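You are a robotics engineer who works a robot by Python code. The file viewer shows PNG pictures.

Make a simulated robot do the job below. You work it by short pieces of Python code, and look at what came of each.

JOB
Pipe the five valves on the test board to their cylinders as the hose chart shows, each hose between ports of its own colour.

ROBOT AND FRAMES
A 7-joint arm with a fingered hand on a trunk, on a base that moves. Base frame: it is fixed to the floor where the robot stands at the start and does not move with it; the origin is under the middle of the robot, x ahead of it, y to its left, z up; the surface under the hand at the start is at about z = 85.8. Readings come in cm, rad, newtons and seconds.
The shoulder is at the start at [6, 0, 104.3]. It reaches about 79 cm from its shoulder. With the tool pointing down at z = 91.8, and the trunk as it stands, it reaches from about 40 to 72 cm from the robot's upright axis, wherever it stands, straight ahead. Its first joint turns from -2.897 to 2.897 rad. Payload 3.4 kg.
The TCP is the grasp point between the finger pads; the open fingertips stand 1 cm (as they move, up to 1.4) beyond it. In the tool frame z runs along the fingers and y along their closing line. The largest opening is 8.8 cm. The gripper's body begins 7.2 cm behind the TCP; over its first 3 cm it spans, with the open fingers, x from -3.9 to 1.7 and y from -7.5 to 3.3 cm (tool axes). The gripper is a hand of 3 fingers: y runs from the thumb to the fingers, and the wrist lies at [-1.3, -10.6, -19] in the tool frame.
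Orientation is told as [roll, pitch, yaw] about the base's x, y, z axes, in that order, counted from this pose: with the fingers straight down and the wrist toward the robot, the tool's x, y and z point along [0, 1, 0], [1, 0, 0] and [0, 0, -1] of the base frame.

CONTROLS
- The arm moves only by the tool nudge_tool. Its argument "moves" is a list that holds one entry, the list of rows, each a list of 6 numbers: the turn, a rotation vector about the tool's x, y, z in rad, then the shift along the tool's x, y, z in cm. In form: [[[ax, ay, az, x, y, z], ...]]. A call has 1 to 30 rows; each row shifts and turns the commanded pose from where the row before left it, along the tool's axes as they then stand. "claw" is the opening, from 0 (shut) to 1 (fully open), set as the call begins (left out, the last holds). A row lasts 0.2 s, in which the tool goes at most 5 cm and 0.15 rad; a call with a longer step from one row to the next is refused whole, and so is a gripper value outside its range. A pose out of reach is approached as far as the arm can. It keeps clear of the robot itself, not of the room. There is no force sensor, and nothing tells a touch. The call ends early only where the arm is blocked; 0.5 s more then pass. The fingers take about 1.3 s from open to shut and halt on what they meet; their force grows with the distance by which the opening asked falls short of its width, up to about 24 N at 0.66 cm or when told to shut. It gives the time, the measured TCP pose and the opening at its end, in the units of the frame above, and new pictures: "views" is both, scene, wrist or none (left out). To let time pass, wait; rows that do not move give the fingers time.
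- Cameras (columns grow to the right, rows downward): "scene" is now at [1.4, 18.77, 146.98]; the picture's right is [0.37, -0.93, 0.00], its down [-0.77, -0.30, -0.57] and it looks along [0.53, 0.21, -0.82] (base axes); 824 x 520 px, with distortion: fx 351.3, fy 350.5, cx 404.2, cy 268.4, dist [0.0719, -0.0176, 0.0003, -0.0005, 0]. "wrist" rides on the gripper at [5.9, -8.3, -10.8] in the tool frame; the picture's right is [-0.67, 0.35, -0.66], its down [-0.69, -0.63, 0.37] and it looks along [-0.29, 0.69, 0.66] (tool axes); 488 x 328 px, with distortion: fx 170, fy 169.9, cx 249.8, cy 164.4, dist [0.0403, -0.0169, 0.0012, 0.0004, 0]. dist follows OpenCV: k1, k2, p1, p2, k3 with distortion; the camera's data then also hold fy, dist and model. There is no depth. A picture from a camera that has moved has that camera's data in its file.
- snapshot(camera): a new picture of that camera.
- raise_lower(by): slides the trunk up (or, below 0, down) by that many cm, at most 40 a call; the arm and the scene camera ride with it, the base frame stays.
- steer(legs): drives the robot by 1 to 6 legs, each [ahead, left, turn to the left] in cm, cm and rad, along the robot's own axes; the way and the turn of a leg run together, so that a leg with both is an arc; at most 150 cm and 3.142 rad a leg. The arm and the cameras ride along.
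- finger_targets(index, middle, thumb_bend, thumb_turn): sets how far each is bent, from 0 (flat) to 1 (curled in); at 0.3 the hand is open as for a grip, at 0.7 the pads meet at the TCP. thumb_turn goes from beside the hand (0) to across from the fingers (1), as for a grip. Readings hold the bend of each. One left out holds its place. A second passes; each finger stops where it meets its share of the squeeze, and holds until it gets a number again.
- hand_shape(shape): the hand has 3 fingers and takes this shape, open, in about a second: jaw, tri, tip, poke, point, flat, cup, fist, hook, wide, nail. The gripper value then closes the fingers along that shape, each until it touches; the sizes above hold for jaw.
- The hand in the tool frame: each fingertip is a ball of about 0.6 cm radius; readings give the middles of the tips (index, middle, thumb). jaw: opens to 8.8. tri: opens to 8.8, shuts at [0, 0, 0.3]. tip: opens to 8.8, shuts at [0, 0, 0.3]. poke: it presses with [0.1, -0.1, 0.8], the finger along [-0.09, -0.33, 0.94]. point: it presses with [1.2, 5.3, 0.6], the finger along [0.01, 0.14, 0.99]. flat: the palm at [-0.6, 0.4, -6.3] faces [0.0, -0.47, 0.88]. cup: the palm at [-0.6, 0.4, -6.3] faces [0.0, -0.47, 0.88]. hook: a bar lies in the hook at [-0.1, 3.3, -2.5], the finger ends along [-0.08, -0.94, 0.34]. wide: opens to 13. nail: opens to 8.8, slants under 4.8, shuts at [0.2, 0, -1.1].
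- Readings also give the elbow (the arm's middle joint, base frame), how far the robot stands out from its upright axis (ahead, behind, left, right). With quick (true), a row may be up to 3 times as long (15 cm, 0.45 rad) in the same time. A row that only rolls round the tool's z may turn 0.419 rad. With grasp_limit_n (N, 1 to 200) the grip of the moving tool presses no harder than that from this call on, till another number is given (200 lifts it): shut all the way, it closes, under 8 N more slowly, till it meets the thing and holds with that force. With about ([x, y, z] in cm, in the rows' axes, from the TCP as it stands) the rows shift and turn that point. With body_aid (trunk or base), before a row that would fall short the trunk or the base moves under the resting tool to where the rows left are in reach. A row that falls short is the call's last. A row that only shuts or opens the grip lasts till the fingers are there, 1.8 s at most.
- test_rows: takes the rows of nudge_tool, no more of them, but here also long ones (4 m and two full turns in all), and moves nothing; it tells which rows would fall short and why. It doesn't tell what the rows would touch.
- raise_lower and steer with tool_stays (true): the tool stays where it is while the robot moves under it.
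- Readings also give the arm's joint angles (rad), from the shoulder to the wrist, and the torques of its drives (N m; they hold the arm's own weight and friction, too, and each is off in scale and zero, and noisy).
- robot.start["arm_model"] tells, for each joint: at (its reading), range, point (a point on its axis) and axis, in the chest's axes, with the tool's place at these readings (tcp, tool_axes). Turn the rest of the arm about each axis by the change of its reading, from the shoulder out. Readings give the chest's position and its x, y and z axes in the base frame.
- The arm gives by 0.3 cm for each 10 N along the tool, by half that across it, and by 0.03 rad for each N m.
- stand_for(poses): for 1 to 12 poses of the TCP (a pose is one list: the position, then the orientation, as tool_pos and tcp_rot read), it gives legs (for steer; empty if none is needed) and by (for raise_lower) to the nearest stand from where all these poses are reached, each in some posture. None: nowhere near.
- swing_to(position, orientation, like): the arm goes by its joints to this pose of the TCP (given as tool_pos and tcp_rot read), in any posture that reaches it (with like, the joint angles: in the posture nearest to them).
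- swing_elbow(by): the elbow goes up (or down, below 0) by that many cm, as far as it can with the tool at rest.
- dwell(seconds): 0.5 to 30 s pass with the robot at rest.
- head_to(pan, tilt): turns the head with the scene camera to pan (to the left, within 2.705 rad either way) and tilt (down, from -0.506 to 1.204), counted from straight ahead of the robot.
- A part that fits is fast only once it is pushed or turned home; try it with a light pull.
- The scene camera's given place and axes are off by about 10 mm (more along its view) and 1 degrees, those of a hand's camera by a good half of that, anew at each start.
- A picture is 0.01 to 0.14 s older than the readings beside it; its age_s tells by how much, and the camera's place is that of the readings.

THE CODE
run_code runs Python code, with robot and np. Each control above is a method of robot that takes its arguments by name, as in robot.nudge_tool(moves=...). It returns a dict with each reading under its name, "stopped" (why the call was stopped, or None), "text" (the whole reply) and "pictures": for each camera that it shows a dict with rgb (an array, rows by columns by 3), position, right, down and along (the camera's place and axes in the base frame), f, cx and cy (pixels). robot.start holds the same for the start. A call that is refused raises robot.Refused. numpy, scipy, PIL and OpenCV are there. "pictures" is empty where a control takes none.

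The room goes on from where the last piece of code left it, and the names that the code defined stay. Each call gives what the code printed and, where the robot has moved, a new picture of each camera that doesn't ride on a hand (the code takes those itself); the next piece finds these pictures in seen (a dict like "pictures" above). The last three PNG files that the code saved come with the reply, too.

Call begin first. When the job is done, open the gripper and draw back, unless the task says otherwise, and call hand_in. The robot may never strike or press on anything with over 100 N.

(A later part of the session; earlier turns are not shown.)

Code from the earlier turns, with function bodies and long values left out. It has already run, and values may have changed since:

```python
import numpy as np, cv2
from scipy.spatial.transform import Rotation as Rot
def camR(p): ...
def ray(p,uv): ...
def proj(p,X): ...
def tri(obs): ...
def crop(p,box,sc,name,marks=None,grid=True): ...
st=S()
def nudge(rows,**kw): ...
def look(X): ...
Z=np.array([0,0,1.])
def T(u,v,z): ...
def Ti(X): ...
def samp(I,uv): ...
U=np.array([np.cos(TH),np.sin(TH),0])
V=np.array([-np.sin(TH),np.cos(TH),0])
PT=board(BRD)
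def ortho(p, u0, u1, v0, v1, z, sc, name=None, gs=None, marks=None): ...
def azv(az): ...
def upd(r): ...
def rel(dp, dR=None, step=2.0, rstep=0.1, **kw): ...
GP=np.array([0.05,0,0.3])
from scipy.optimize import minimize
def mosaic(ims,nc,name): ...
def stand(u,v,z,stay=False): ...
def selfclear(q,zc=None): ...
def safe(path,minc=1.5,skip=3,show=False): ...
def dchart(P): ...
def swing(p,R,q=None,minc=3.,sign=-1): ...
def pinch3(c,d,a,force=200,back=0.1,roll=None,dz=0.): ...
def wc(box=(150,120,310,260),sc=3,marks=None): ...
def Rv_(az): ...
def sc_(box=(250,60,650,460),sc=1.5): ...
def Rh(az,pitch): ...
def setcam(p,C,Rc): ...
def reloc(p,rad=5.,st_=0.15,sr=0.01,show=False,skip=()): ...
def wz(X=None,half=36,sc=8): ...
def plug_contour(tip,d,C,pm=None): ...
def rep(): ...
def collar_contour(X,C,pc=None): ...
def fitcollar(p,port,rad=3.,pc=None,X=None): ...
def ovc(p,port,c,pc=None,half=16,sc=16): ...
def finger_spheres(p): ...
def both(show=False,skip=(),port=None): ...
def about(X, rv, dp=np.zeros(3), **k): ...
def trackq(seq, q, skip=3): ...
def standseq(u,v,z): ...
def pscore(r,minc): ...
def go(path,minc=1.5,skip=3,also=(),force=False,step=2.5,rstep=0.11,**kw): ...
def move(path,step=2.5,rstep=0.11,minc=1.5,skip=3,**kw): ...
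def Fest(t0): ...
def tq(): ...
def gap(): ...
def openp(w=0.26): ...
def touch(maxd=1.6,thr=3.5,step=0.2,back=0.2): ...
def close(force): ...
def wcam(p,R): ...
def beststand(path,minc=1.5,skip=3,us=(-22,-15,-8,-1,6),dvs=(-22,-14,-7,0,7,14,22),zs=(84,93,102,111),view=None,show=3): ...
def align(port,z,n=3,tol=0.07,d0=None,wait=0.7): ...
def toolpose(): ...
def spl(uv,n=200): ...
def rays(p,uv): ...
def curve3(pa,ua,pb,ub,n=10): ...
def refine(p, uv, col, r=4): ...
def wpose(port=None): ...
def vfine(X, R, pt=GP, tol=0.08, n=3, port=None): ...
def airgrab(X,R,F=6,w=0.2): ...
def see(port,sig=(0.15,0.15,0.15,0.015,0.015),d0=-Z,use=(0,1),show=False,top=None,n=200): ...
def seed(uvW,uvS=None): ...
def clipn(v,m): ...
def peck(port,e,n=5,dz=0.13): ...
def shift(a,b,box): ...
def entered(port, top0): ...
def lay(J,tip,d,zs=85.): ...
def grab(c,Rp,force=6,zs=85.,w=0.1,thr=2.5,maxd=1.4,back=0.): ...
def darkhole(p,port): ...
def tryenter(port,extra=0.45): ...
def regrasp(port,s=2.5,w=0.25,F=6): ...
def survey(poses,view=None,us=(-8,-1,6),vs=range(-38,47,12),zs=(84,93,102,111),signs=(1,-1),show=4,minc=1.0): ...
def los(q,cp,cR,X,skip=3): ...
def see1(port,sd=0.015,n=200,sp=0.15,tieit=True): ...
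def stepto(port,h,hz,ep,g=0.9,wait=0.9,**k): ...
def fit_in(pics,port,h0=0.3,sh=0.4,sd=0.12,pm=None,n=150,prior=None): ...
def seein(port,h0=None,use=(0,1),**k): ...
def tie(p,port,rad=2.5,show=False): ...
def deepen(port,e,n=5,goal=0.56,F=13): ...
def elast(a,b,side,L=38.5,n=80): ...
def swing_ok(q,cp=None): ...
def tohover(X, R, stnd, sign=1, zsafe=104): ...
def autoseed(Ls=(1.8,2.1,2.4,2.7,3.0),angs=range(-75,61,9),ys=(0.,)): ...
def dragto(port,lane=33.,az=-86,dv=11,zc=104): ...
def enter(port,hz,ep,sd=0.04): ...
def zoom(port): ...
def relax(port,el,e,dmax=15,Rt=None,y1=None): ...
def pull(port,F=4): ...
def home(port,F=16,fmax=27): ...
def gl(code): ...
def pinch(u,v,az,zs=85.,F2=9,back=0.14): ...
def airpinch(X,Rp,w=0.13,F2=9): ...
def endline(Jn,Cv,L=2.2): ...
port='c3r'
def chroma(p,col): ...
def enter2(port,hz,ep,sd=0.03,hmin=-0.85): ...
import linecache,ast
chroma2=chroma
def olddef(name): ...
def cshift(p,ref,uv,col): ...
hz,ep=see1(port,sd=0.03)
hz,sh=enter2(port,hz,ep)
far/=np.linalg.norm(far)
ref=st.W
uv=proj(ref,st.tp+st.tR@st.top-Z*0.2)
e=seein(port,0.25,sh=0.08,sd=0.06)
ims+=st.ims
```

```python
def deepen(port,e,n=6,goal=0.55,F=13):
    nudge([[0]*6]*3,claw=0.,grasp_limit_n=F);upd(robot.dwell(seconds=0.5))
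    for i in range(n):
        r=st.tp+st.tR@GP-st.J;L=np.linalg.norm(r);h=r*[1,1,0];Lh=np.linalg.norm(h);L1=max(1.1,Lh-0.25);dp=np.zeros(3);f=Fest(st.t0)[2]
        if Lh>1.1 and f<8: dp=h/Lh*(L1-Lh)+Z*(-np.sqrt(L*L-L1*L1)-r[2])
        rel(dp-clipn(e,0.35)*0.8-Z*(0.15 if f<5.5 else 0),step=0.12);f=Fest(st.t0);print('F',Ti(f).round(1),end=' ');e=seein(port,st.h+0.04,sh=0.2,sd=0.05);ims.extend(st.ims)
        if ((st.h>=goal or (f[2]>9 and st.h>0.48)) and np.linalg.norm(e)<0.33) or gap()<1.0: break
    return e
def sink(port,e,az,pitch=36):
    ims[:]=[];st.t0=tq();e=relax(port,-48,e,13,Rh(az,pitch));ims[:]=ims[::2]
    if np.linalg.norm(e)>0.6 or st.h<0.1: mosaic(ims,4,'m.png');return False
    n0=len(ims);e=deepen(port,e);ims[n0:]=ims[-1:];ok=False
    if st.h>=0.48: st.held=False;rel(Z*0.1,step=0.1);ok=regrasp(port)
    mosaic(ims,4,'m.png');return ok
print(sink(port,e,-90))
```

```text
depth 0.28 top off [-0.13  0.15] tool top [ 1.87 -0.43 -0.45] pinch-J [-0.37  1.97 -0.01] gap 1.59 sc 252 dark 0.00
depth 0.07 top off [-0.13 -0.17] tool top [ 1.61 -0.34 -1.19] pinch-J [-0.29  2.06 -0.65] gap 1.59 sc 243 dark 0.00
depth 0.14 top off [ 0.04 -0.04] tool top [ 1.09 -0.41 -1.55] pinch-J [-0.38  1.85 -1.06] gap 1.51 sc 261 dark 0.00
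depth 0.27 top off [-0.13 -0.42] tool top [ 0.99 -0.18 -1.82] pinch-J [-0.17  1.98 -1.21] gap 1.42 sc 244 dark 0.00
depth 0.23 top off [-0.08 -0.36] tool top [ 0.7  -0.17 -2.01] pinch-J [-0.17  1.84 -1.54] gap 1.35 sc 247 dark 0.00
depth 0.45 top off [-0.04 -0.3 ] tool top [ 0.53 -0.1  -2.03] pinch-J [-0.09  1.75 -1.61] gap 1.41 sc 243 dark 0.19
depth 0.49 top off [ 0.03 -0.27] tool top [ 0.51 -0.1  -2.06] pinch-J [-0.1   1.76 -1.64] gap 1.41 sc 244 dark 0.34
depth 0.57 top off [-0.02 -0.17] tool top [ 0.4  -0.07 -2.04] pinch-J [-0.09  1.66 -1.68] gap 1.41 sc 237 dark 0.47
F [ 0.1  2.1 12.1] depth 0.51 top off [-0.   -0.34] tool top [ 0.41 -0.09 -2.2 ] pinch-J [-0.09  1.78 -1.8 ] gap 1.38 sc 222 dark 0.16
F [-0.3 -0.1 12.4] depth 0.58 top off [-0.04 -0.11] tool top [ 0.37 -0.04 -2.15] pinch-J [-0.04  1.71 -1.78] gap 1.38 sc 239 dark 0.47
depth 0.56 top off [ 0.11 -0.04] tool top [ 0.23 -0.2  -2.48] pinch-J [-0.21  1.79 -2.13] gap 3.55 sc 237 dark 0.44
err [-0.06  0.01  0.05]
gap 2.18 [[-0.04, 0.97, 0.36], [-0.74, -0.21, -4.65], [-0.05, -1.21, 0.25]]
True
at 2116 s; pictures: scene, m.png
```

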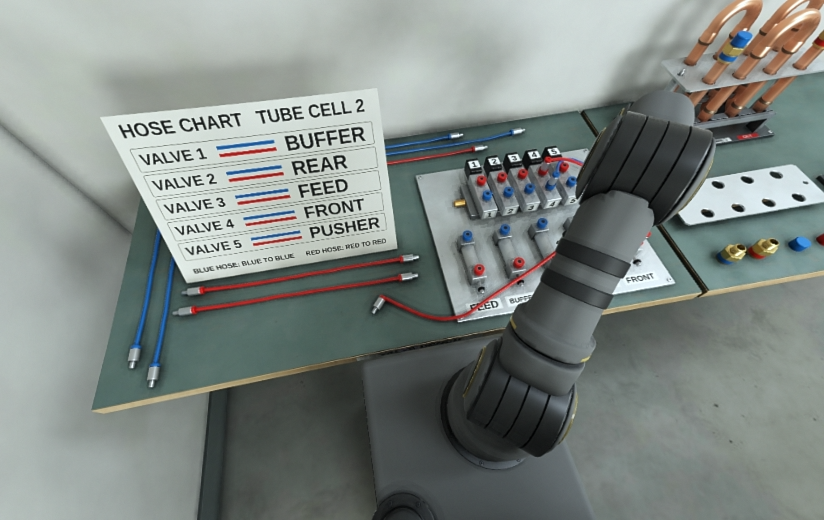

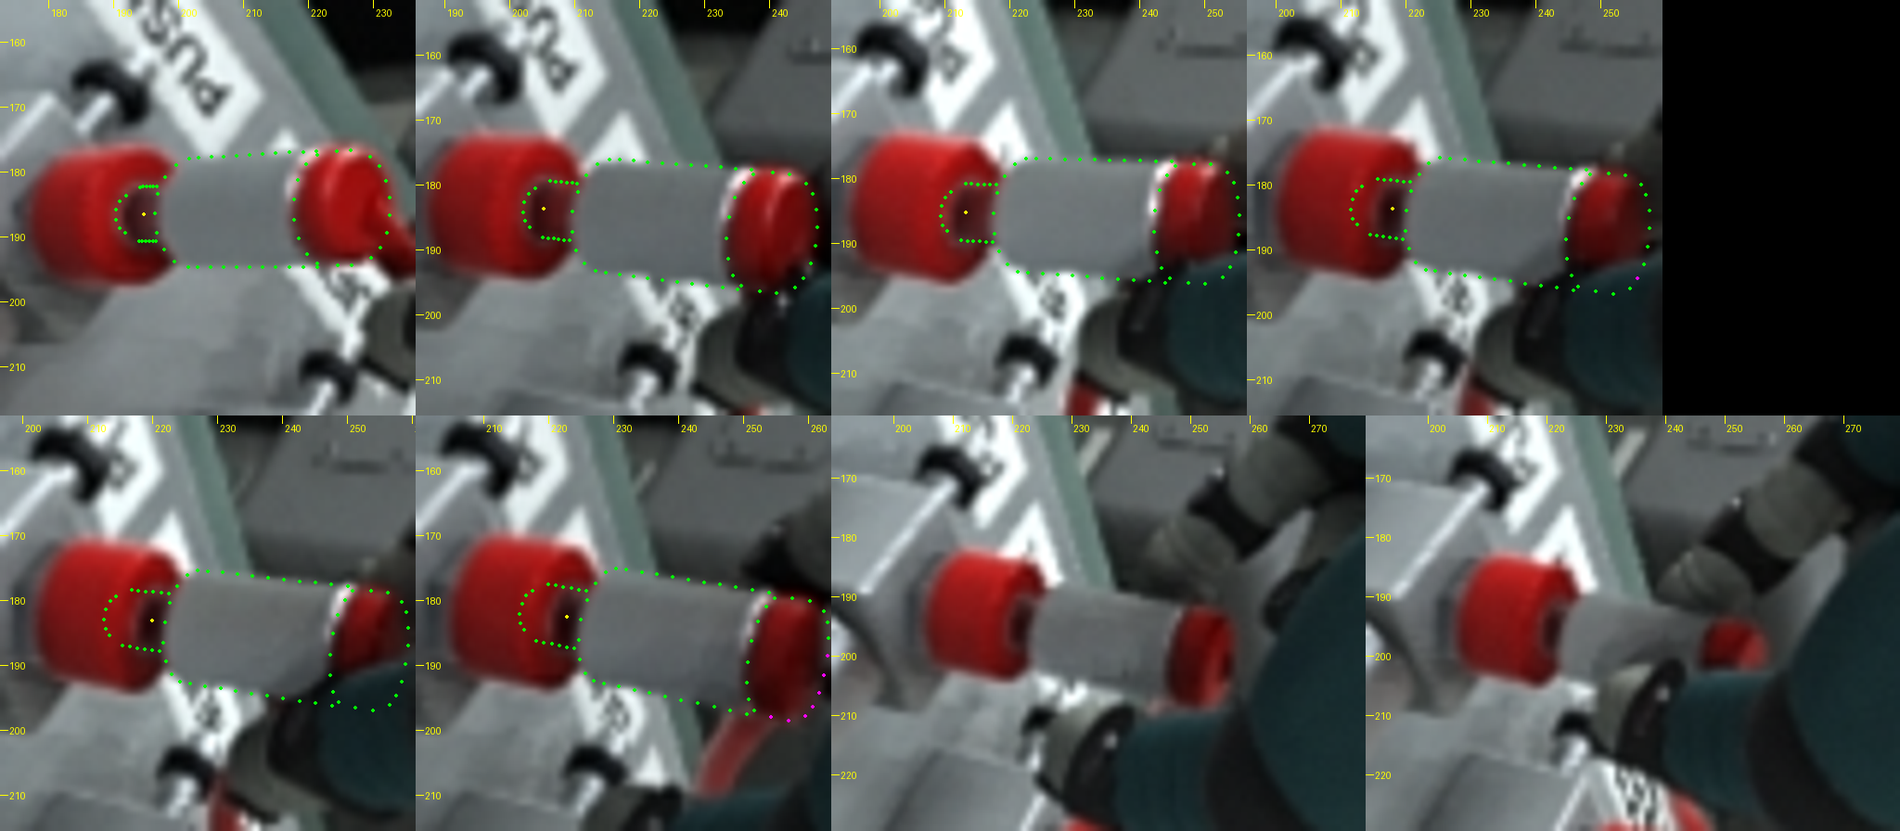

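```python
ims=[];home(port);ok=pull(port);print(ok);mosaic(ims,3,'m.png')
if ok:
    rel(Z*6,step=1.5);openp(0.2)
    tohover(T(33,8,90),Rv_(58),(-6,-16,95));wpose();ortho(st.W,26,42,2,20,85.65,50,'o.png');look(T(35,5,85))
```

```text
[(0.06, 5), (0.1, 8), (0.23, 12), (0.34, 14), (0.64, 11), (0.77, 13), (0.92, 17), (1.09, 18)] [[-0.04, 0.89, 0.33], [-0.67, -0.19, -4.91], [-0.09, -1.0, 0.14]]
pull [-4.2, -4.6, -5.7] gap 2.27
depth 1.25 top off [-0.02  0.05] tool top [ 0.59 -0.07  1.14] pinch-J [-0.07 -0.07  1.  ] gap 3.35 sc 257 dark 0.00
True
UNREACHABLE at [ 36.  -21.3 101. ] [ 0.59  0.57 -0.21  1.38 -0.01  1.98  2.09] 2.47
base [ -6.044 -16.035  -0.009]
swung [-0.82  0.16  0.06  1.88 -0.74  1.13  1.78] dq 0.06 (10.2, 'cyl', 0)
at [32.8  8.1 90.1] [-0.87  0.17  0.03  1.87 -0.73  1.13  1.78]
at 2150 s; pictures: scene, m.png, o.png
```

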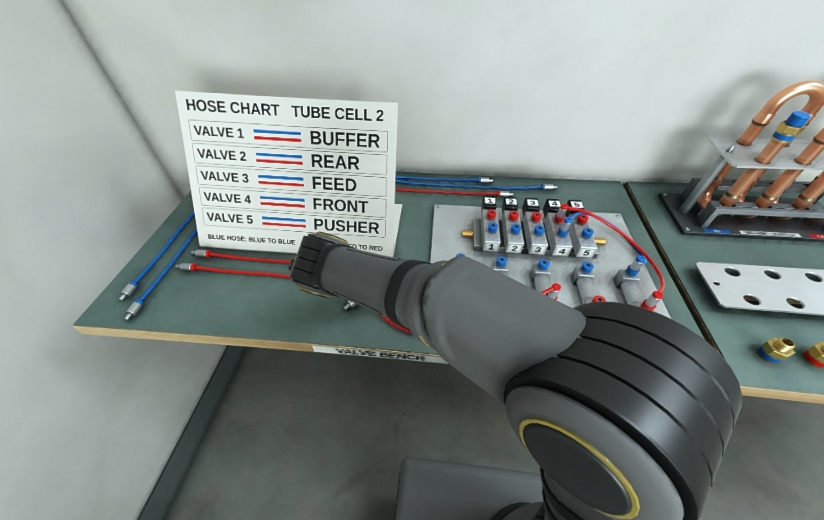

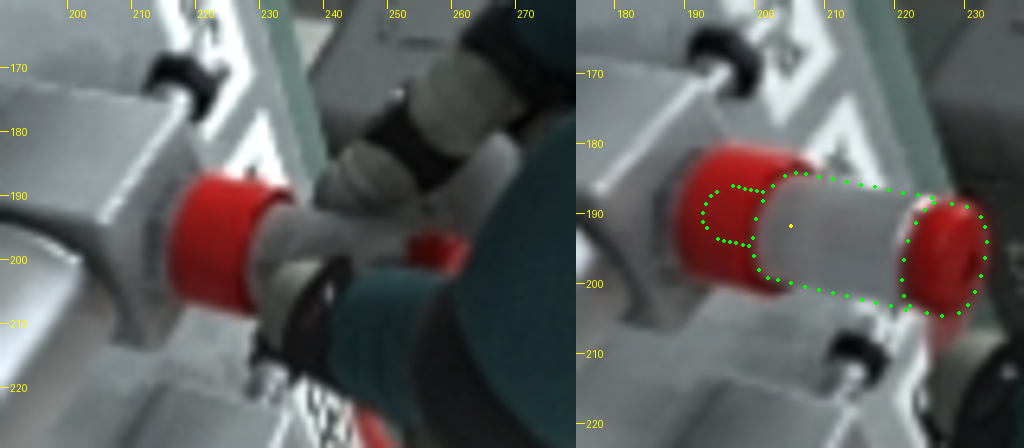

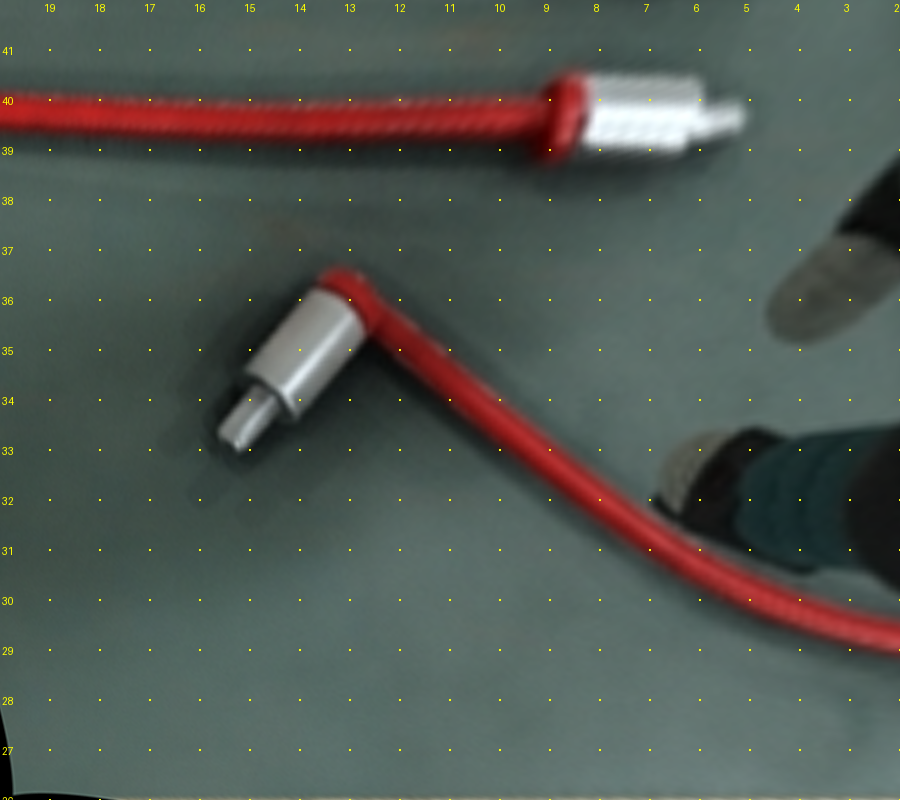

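```python
port='v5r';st.mono=True;st.held=True;st.notie=False;az=70
if pinch(34.62,11.12,50):
    Xp=PT[port]-azv(az)*2.1
    go([(T(36,8,97),Rv_(50)),(T(41,-5,110),Rv_(50))],also=[(T(47,-18,113),Rh(55,5)),(T(53,-28,108),Rh(62,10)),(Xp+Z*7,Rh(az,18)),(Xp+Z*2,Rh(az,36))],step=1.3,force=True);print(gap())
    move([(T(47,-18,113),Rh(55,5)),(T(53,-28,108),Rh(62,10))],step=1.2);print(gap())
    look(T(44,-28,95));mosaic([sc_((280,130,540,400),3),wc((130,110,330,290),4)],2,'m.png')
```

```text
touch at z 85.70 F 2.6
err [-0.01 -0.09 -0.1 ] open 2.10
gap 1.36 [[0.08, 0.81, 0.46], [-0.75, -0.19, -4.95], [0.01, -0.55, 0.39]]
1.36 1.36 1.38
1.8 (-1, -33.0, 102) 0.41 0.86 (np.float64(4.0078792981644344), 'self') [-0.46  0.6  -0.23  1.48 -0.87  1.    0.89] 
base [ -0.832 -33.128  -0.007]
1.13
-0.06999999999999999
at 2184 s; pictures: scene, m.png
```

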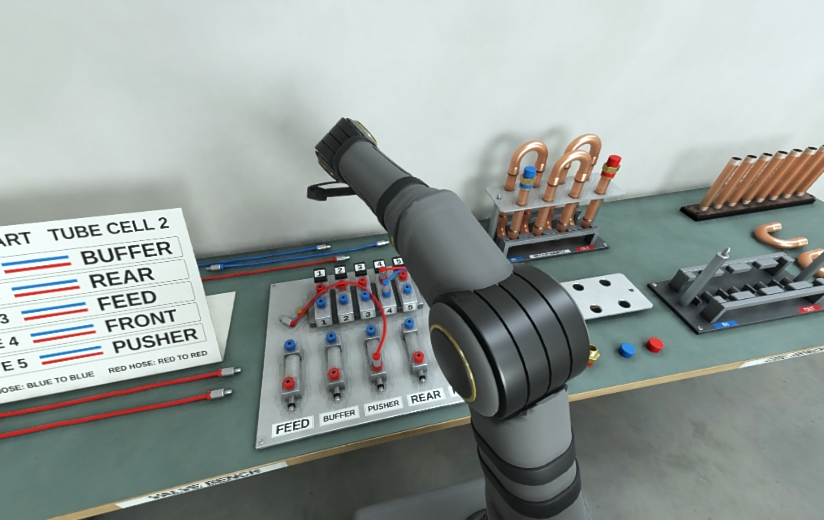

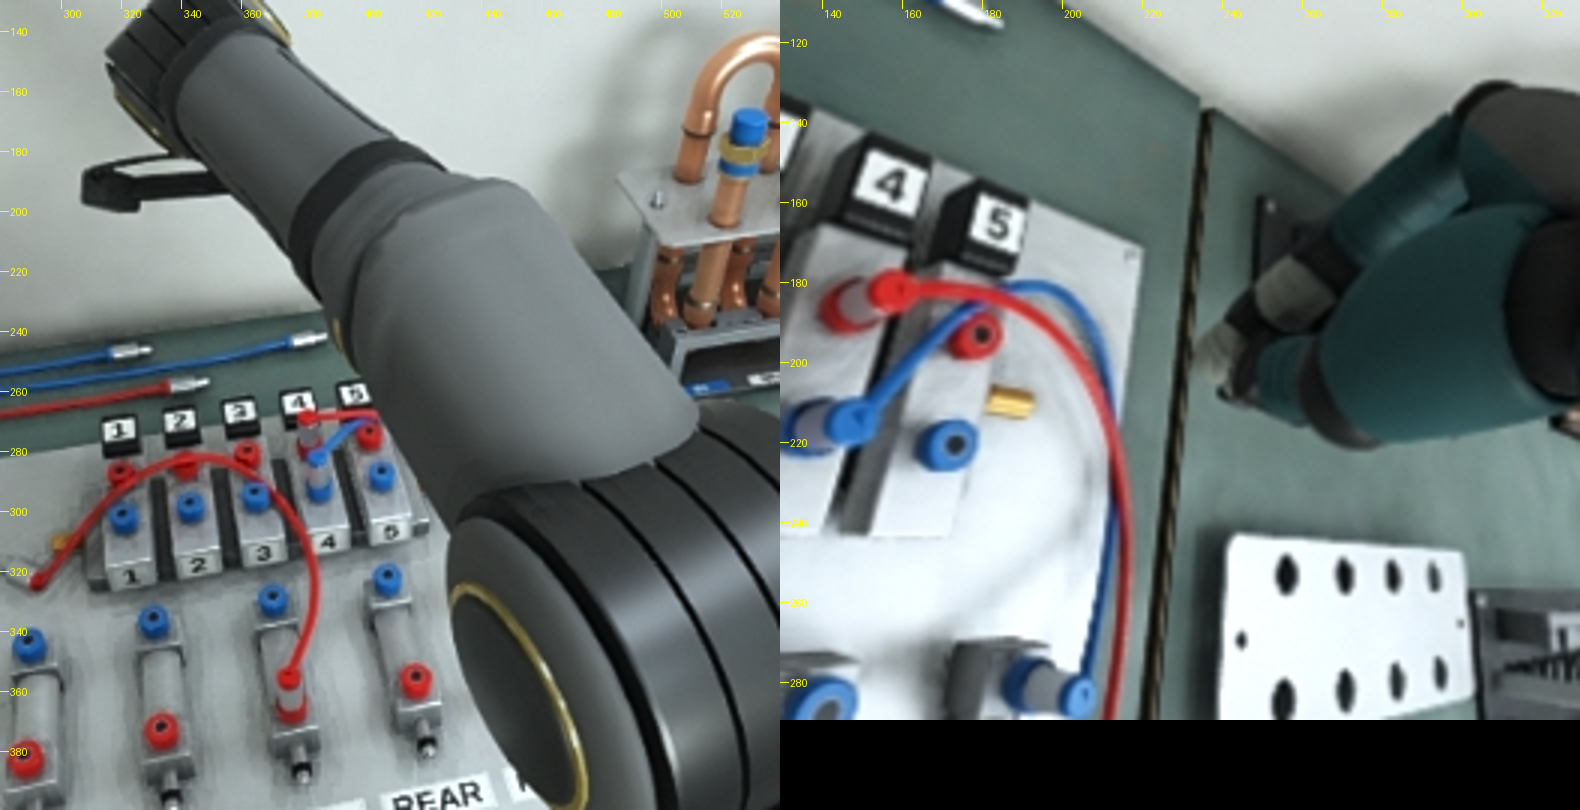

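```python
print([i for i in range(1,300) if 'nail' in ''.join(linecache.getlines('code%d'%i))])
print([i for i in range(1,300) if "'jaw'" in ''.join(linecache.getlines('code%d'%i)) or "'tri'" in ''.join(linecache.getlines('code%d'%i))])
nudge([[0]*6]*3,claw=0.2,grasp_limit_n=200);upd(robot.dwell(seconds=0.8));print(st.r['fingertips'])
go([(T(53,-10,103),Rv_(130)),(T(53,-7,97),Rv_(135))]);wpose();A=st.W
move([(T(50,-10,97),Rv_(135))]);wpose();B=st.W;print(list(A.get('m',[])),list(B.get('m',[])))
mosaic([crop(A,(110,100,300,290),4.8,None),crop(B,(110,100,300,290),4.8,None)],2,'m.png')
```

```text
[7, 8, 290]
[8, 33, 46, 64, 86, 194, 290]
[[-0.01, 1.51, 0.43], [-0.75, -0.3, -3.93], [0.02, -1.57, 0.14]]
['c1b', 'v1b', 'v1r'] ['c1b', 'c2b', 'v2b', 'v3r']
at 2194 s; pictures: scene, m.png
```

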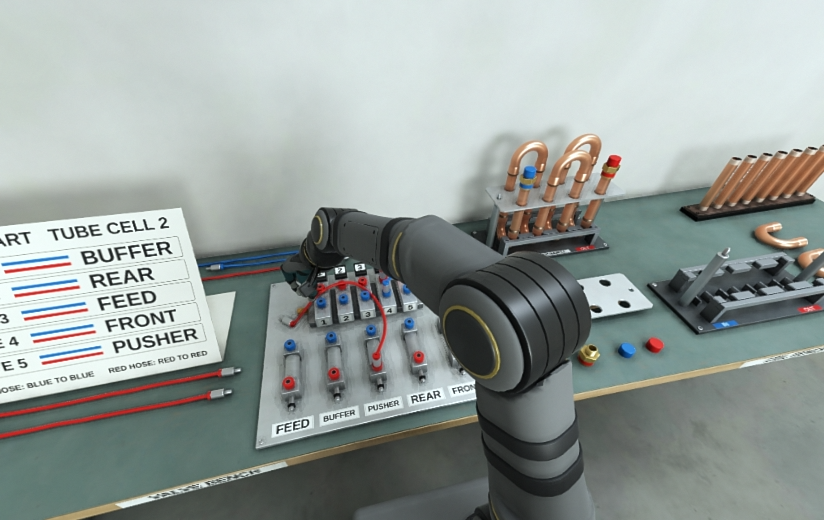

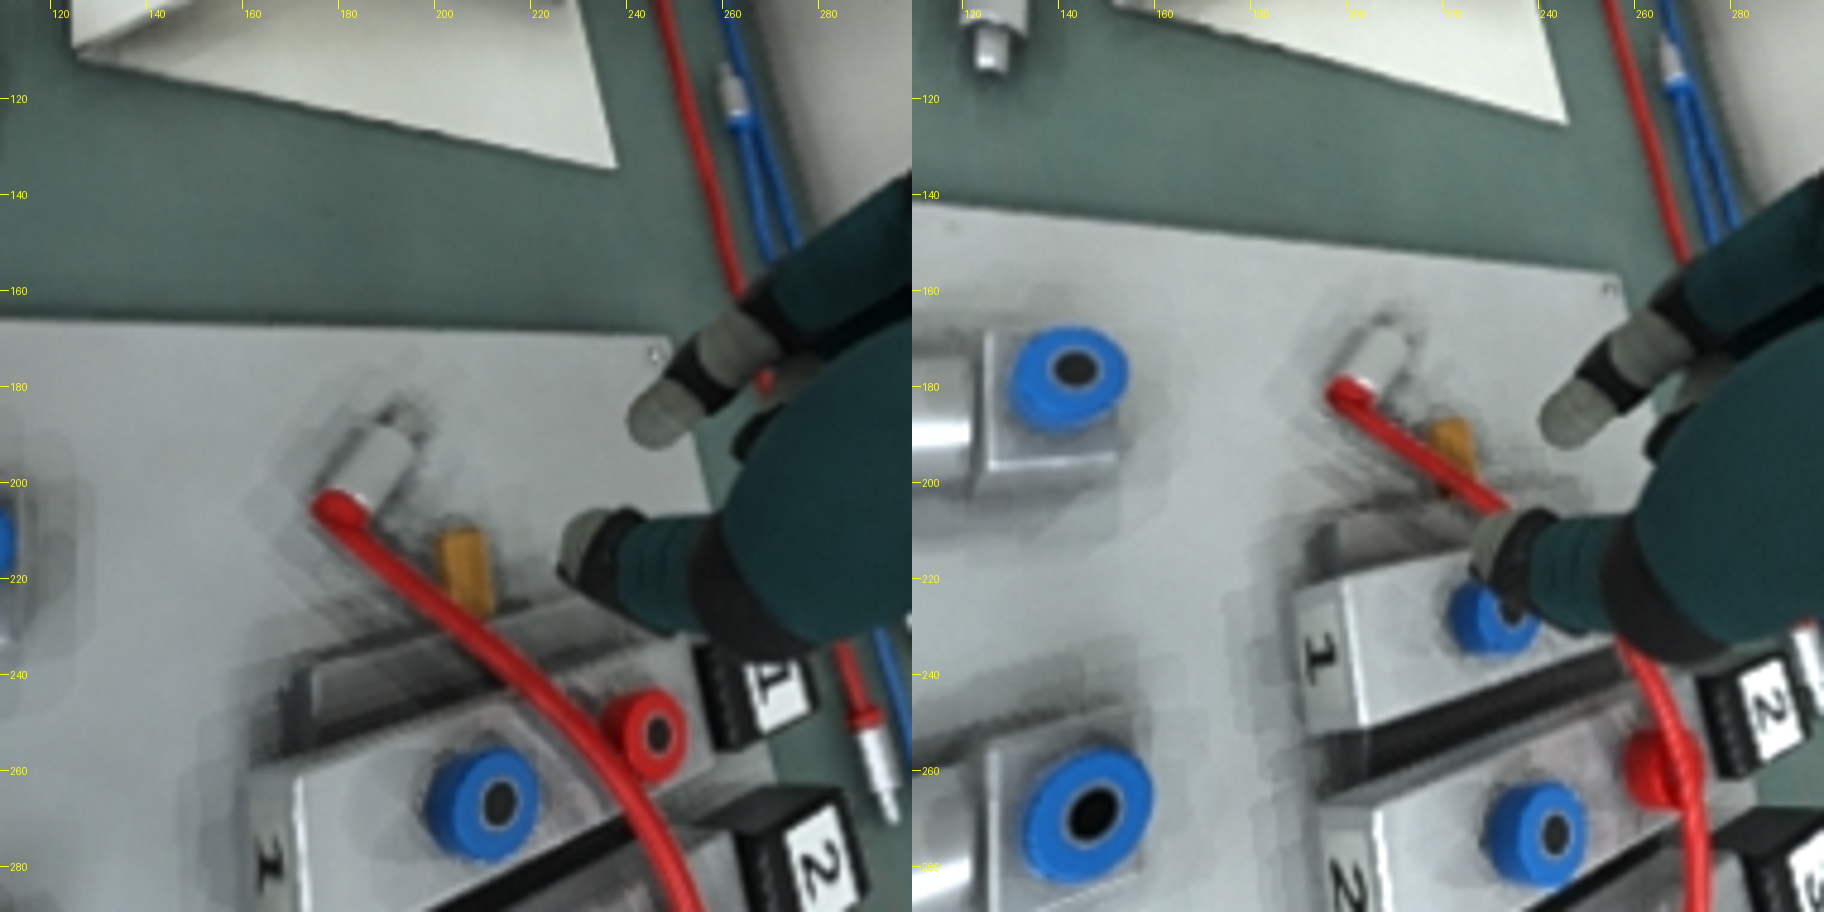

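```python
ua=refine(A,[(186,213),(195,220.5),(205,229),(215,237.5),(225,246)],'r');ub=refine(B,[(205,186),(212,190.5),(220,196),(228,201),(233,204.5)],'r')
Cv=curve3(B,ub,A,ua,5);print(np.c_[Ti(Cv[:,:3]),Cv[:,3]].round(2))
Jn,res=tri([(A,(180,206.5)),(B,(200.5,182.5))]);print(Ti(Jn),res)
X,az,el=endline(Jn,Cv)
```

```text
[[51.93 -6.36 87.52  0.26]
 [52.43 -7.15 88.01  0.01]
 [52.87 -8.03 88.82  0.  ]
 [53.49 -8.86 89.23  0.  ]
 [53.59 -9.69 90.48  0.  ]]
[51.868 -5.363 86.531] [array([-0., -0.]), array([0., 0.])]
pinch [52.34 -6.99 87.91] az 123 el -28
at 2194 s; pictures: none, as the robot has not moved
```

```python
X=T(52.4,-7.1,87.9);Rp=Rh(113,22)
def airpinch(X,Rp,w=0.13,F2=9,gmin=1.44):
    openp(w);up=-Rp[:,2];move([(X+up*3-Rp@GP,Rp)],minc=-3,step=1.2);vfine(X+up*1.2,Rp,n=2,tol=0.15);e=vfine(X,Rp);print(Ti(e).round(2),list(st.W.get('m',[])));ims[:]=[wc((190,160,290,240),5)]
    g=close(6);print('gap %.2f'%g,st.r['fingertips']);ims.append(wc((190,160,290,240),5))
    if g>gmin:
        rel(Z*1,step=0.4);g1=gap();rel(Z*1.5,step=0.6);g2=gap();nudge([[0]*6]*2,claw=0.,grasp_limit_n=F2);ims.append(wc((190,160,290,240),5));print(g1,g2,gap())
    mosaic(ims,3,'m.png');return g>gmin and gap()>1.3
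print(airpinch(X,Rp))
```

```text
[ 0.04  0.19 -0.23] ['c1b', 'v2r']
gap 1.46 [[0.1, 0.73, 0.42], [-0.71, -0.37, -4.71], [0.0, -0.73, 0.41]]
1.46 1.46 1.44
True
at 2205 s; pictures: scene, m.png
```

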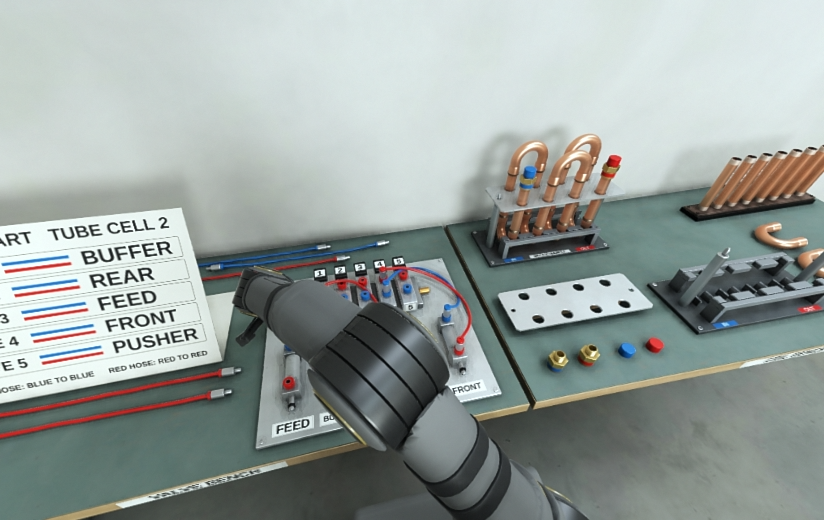

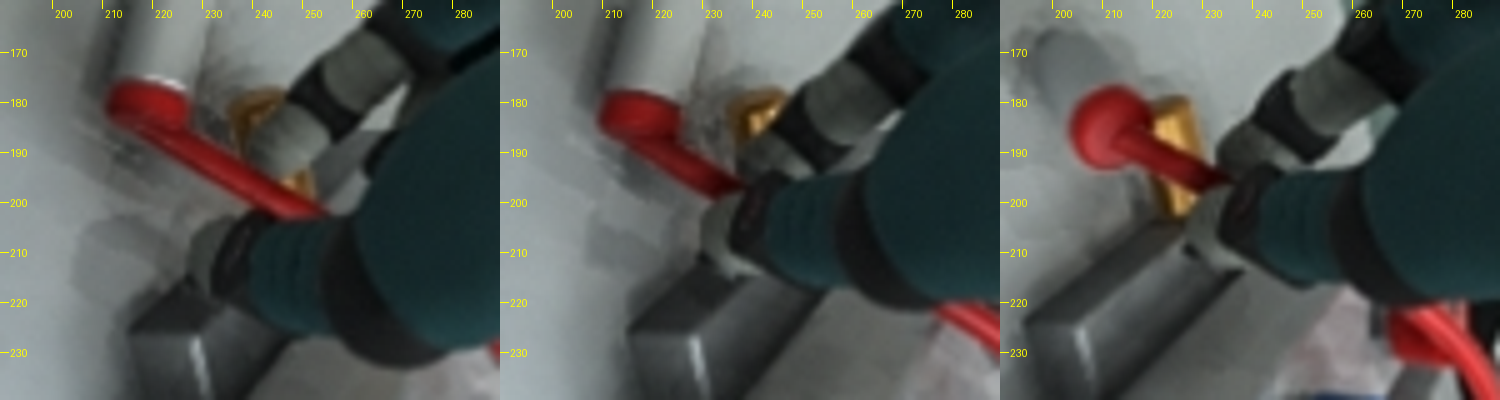

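```python
def carry(path,step=1.0,gmin=1.22,**k):
    for w in path:
        move([w],step=step,rstep=0.06,**k);g=gap();print('%.2f'%g,end=' ')
        if g<gmin: print('GRIP WEAK at',Ti(st.p).round(1));return False
    print();return True
root=PT['c3r']*[1,1,0]
path=[(T(52.5,-7.5,96),Rh(112,18)),(root+azv(36)*21+Z*103,Rh(107,12)),(root+azv(18)*20+Z*107,Rh(93,8)),(root+azv(0)*20+Z*108,Rh(80,8)),(root+azv(-17)*21+Z*106,Rh(70,10))]
az=64;Xp=PT[port]-azv(az)*2.1;end=[(Xp+Z*10,Rh(az,14)),(Xp+Z*7,Rh(az,16))]
o=beststand(path+end+[(Xp+Z*2,Rh(az,36))],minc=-1,us=(-8,-1,6),dvs=(-14,-7,0,7),zs=(93,102),show=2)
stand(*o[0][1],stay=True)
carry(path,minc=-1)
look(T(44,-28,95));mosaic([sc_((280,130,540,400),3),wc((130,110,330,290),4)],2,'m.png')
```

```text
1.74 (6, -36.0, 93) 0.72 0.53 (np.float64(3.4498145631390305), 'self') [-0.9   0.38 -0.6   1.57 -0.7   1.23  0.82] 
1.74 (6, -29.0, 93) 0.58 0.44 (3.7, 'valves', 3) [-0.87  0.3  -0.72  1.69 -0.73  1.09  0.75] 
base [  5.654 -35.991  -0.005]
1.43 1.43 1.43 1.43 1.43
at 2222 s; pictures: scene, m.png
```

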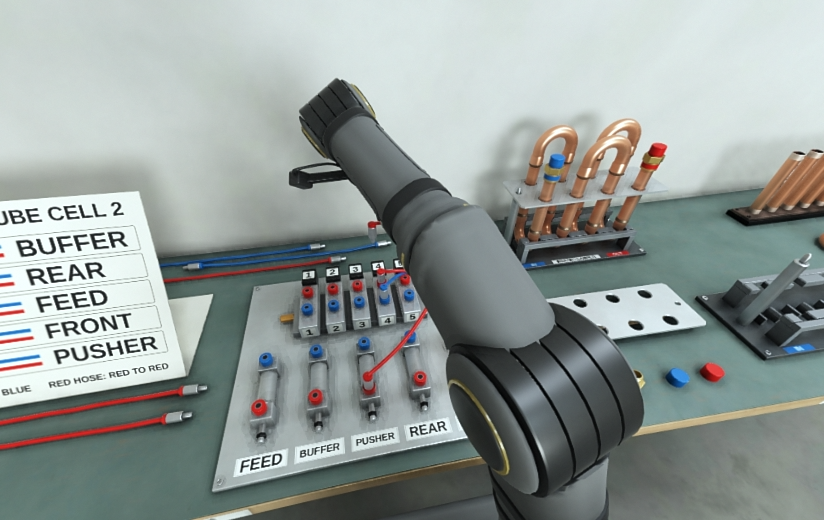

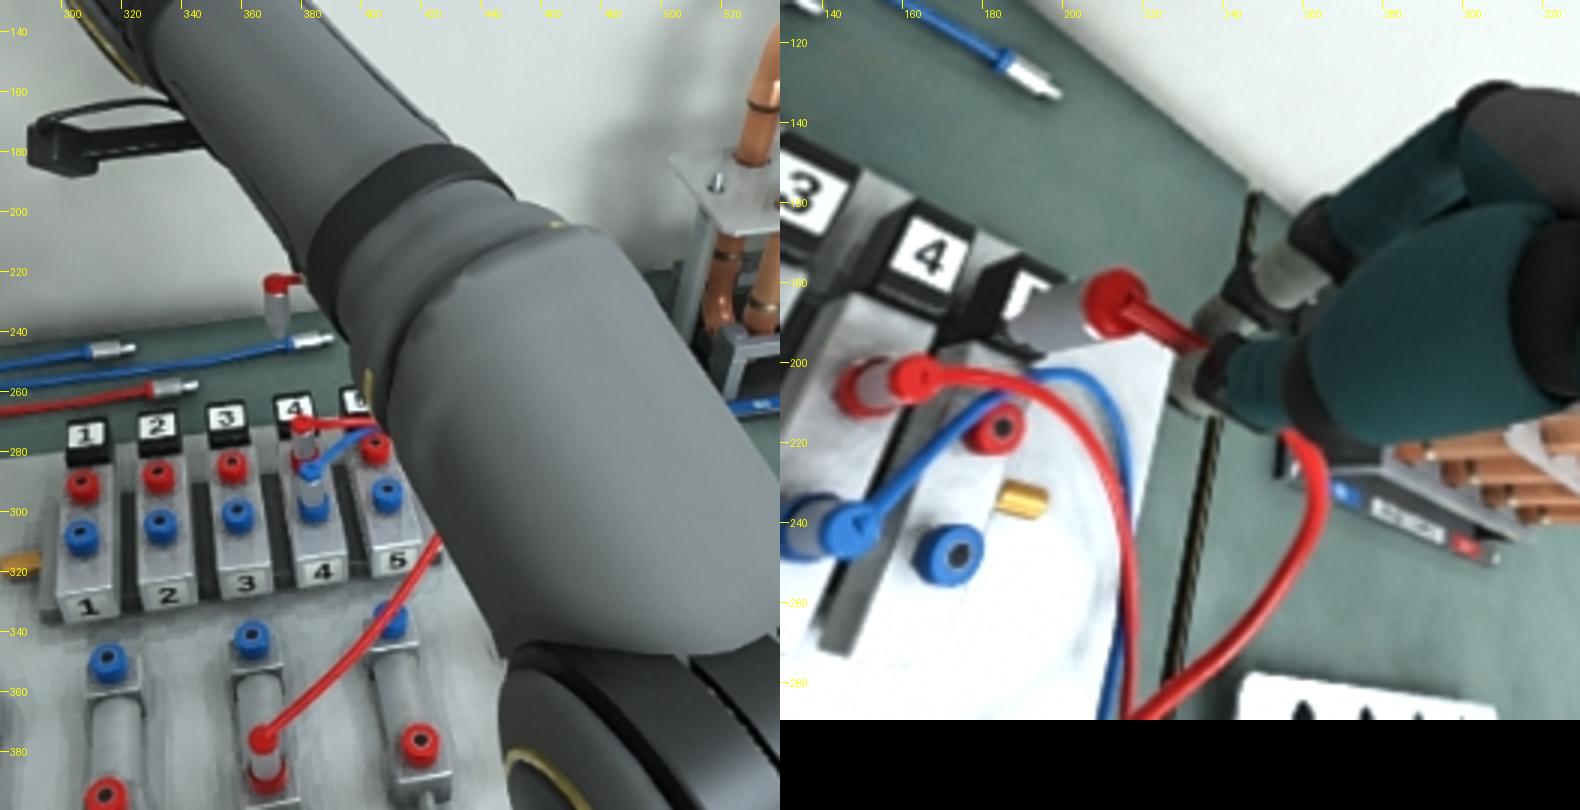

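```python
carry(end,minc=-1);upd(robot.dwell(seconds=1.))
wpose(port);autoseed();st.y0=float(st.top[1]);hz,ep=see1(port,sd=0.03);print(list(st.W.get('m',[])));mosaic(st.ims+[wc((100,90,330,300),3.5)],2,'m.png')
```

```text
1.38 1.38 
seed [ 2.36 -0.14  1.13] sc 6.7 L 2.46
h 1.25 plane err [ 0.25 -0.7 ] d [-0.    0.04] sc 6.8 top [ 2.34 -0.14  1.09] yfree -0.17
['v5b', 'v3r']
at 2228 s; pictures: scene, m.png
```

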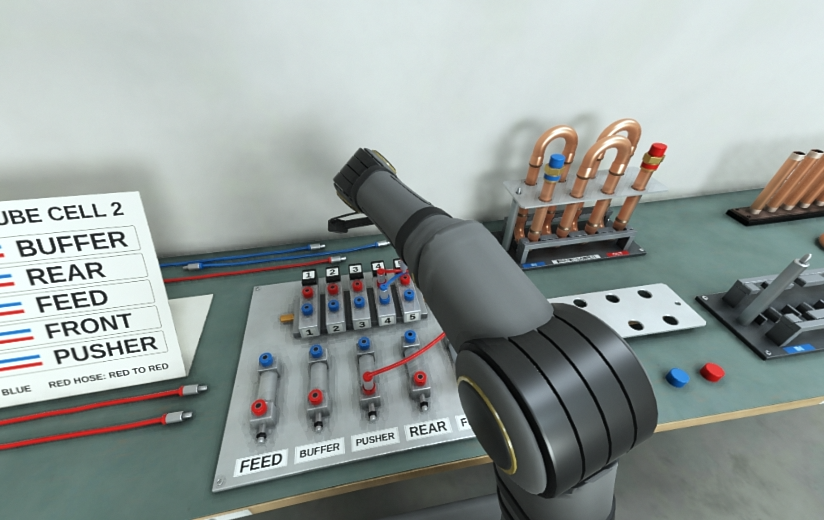

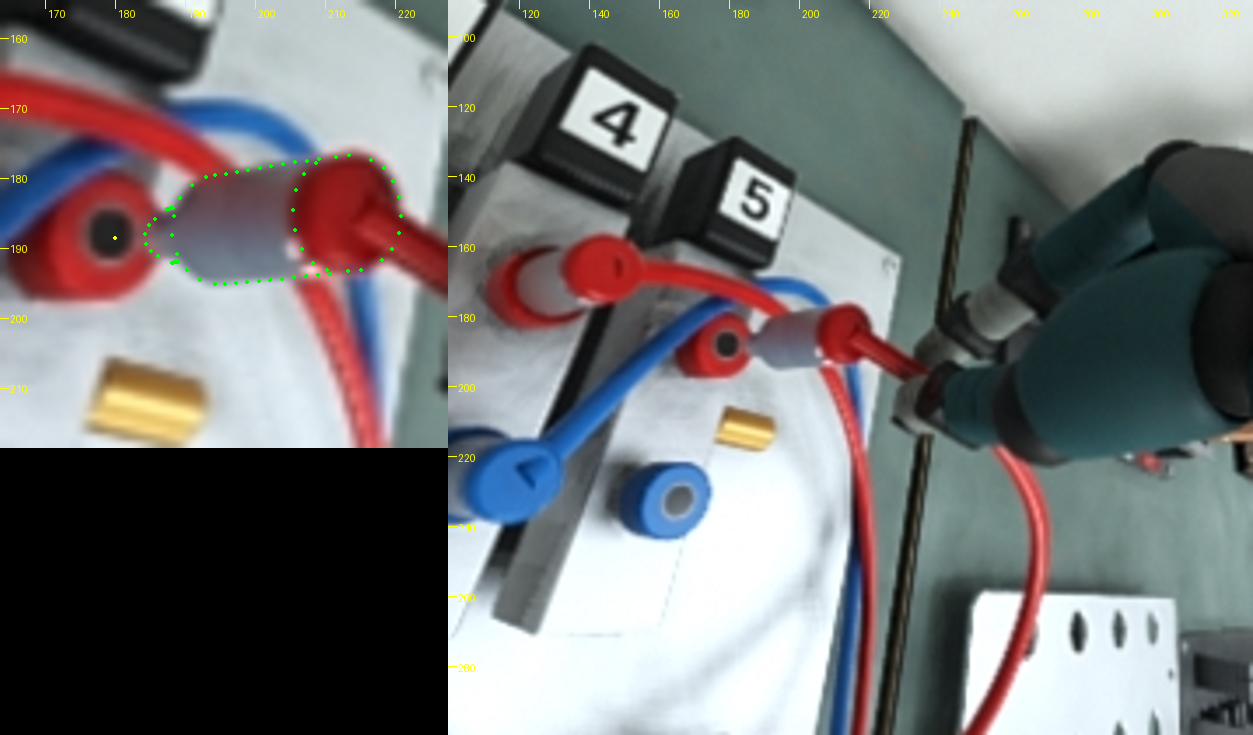

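```python
def holecentre(p,port):
    m=proj(p,PT[port]);a=np.linspace(0,2*np.pi,20,endpoint=False);ring=lambda r:proj(p,PT[port]+r*(np.cos(a)[:,None]*U+np.sin(a)[:,None]*V))
    ch=chroma(p['rgb'],port[-1]).astype(np.float32);r1,r2=ring(0.36),ring(0.68)
    f=lambda s:(np.clip(samp(ch,r1+s),0,1).mean()-samp(ch,r2+s).mean())
    g=[(f(np.array([x,y])),x,y) for x in np.arange(-3,3.1,0.5) for y in np.arange(-3,3.1,0.5)];_,x,y=min(g)
    r1,r2=ring(0.44),ring(0.58);r=minimize(f,[x,y],method='Nelder-Mead',options=dict(initial_simplex=[[x,y],[x+.4,y],[x,y+.4]],xatol=0.02));return r.x,-r.fun
print(holecentre(st.W,port))
```

```text
(array([-0.836, -0.645]), np.float64(0.16781562566757202))
at 2228 s; pictures: none, as the robot has not moved
```

```python
def tie(p,port,rad=2.5,show=False):
    if getattr(st,'notie',False): return p
    c,sc=fitcollar(p,port,rad,X=PT[port]+Z*0.04)
    if sc<4.5: print('weak tie %.1f'%sc,end=' ');return p
    m=proj(p,PT[port]);_,a=ray(p,m+c+st.tb.get(port,0));_,b=ray(p,m);r=np.cross(a,b)
    return setcam(p,p['position'],Rot.from_rotvec(r).as_matrix()@camR(p))
st.tb={port:np.array([-0.8,-0.55])}
hz,ep=see1(port,sd=0.03);hz,sh=enter2(port,hz,ep)
```

```text
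h 1.27 plane err [ 0.21 -0.8 ] d [-0.    0.04] sc 6.9 top [ 2.35 -0.14  1.1 ] yfree -0.16
h 0.57 plane err [-0.25  0.41] d [-0.04  0.07] sc 6.2 top [ 2.36 -0.14  1.15] yfree -0.21
h 0.77 plane err [ 0.14 -0.17] d [-0.03  0.04] sc 6.3 top [ 2.38 -0.14  1.08] yfree -0.13
(0.74, [0.11, -0.13], [0.0, 0.0])
(0.52, [0.06, -0.04], [0.1, 0.0])
(0.34, [0.01, 0.04], [0.1, -0.0])
(0.24, [0.06, -0.09], [0.1, 0.0])
(0.06, [0.03, -0.05], [0.0, -0.0])
(-0.14, [-0.0, 0.04], [0.1, -0.0])
(-0.29, [-0.08, -0.03], [0.1, -0.1])
(-0.41, [0.03, 0.01], [0.1, -0.3])
(-0.63, [0.03, 0.0], [0.3, -0.5])
(-0.83, [-0.06, 0.06], [1.6, -0.9])
dark 0.00
at 2251 s; pictures: scene, m.png
```

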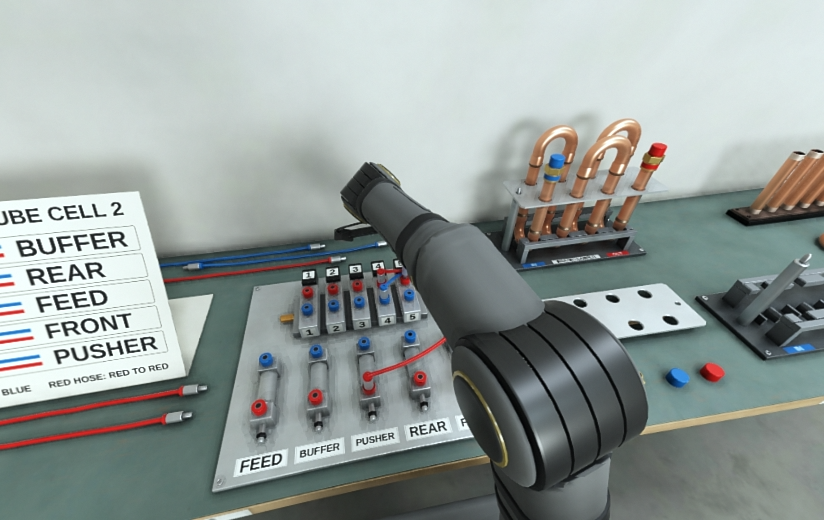

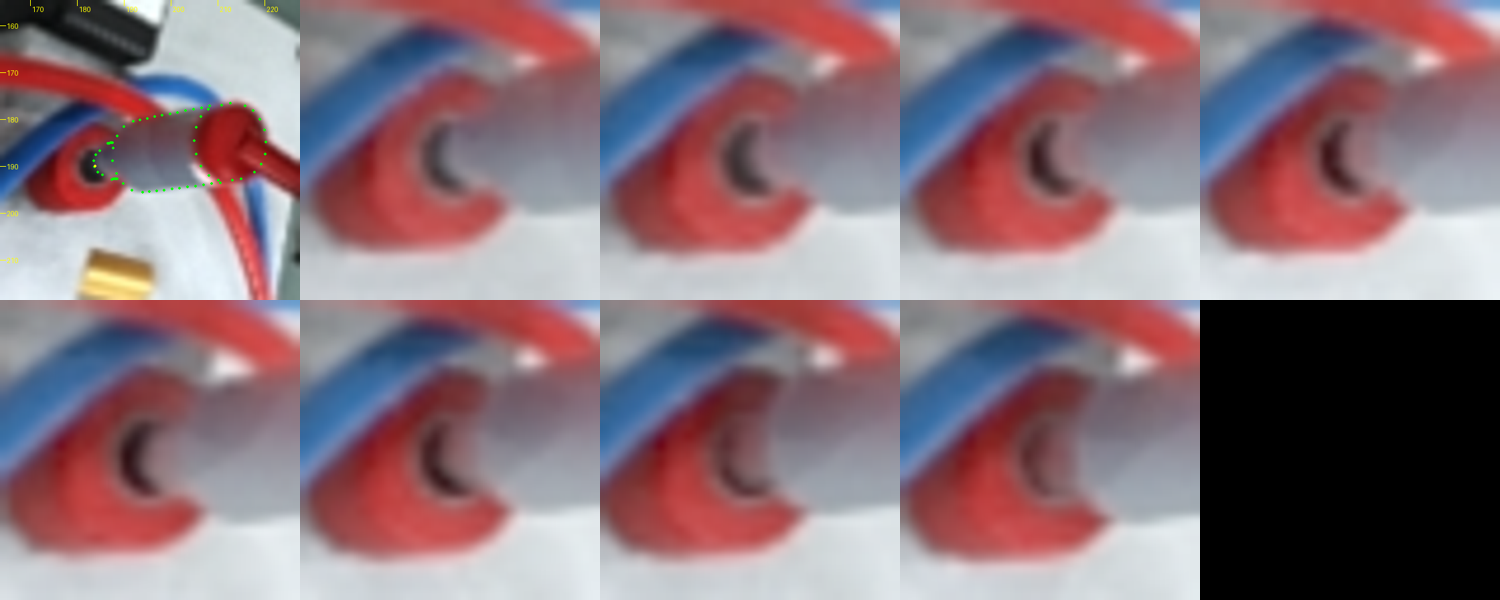

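```python
def settle(port,hz):
    r=st.ray;st.y0=float(np.clip(st.y0+(hz+0.36)*(r@st.tR[:,1])/abs(r[2]),-0.9,0.7));far=r*[1,1,0];far/=np.linalg.norm(far)
    rel(-far*0.12-Z*0.25,step=0.1);upd(robot.dwell(seconds=0.5));e=seein(port,0.26,sh=0.08,sd=0.06);print('y0 %.2f'%st.y0);return e
e=settle(port,hz);i0=[st.ims[0],zoom(port)]
ims[:]=[];st.t0=tq();e=relax(port,-15,e,13,Rh(az,26));mosaic(i0+ims,4,'m.png');print(list(st.W.get('m',[])))
```

```text
depth 0.28 top off [ 0.22 -0.32] tool top [ 2.38 -0.35  0.34] pinch-J [-0.66 -2.16  0.68] gap 1.38 sc 272 dark 0.00
y0 -0.39
depth 0.35 top off [ 0.06 -0.42] tool top [ 2.08 -0.33 -0.17] pinch-J [-0.62 -2.    0.24] gap 1.38 sc 281 dark 0.00
weak tie 4.1 depth 0.25 top off [ 0.02 -0.26] tool top [ 1.71 -0.33 -0.74] pinch-J [-0.54 -1.89 -0.3 ] gap 1.38 sc 284 dark 0.00
weak tie 3.8 depth 0.29 top off [-0.15 -0.15] tool top [ 1.52 -0.32 -0.86] pinch-J [-0.51 -1.79 -0.4 ] gap 1.38 sc 261 dark 0.00
['v3r']
at 2256 s; pictures: scene, m.png
```

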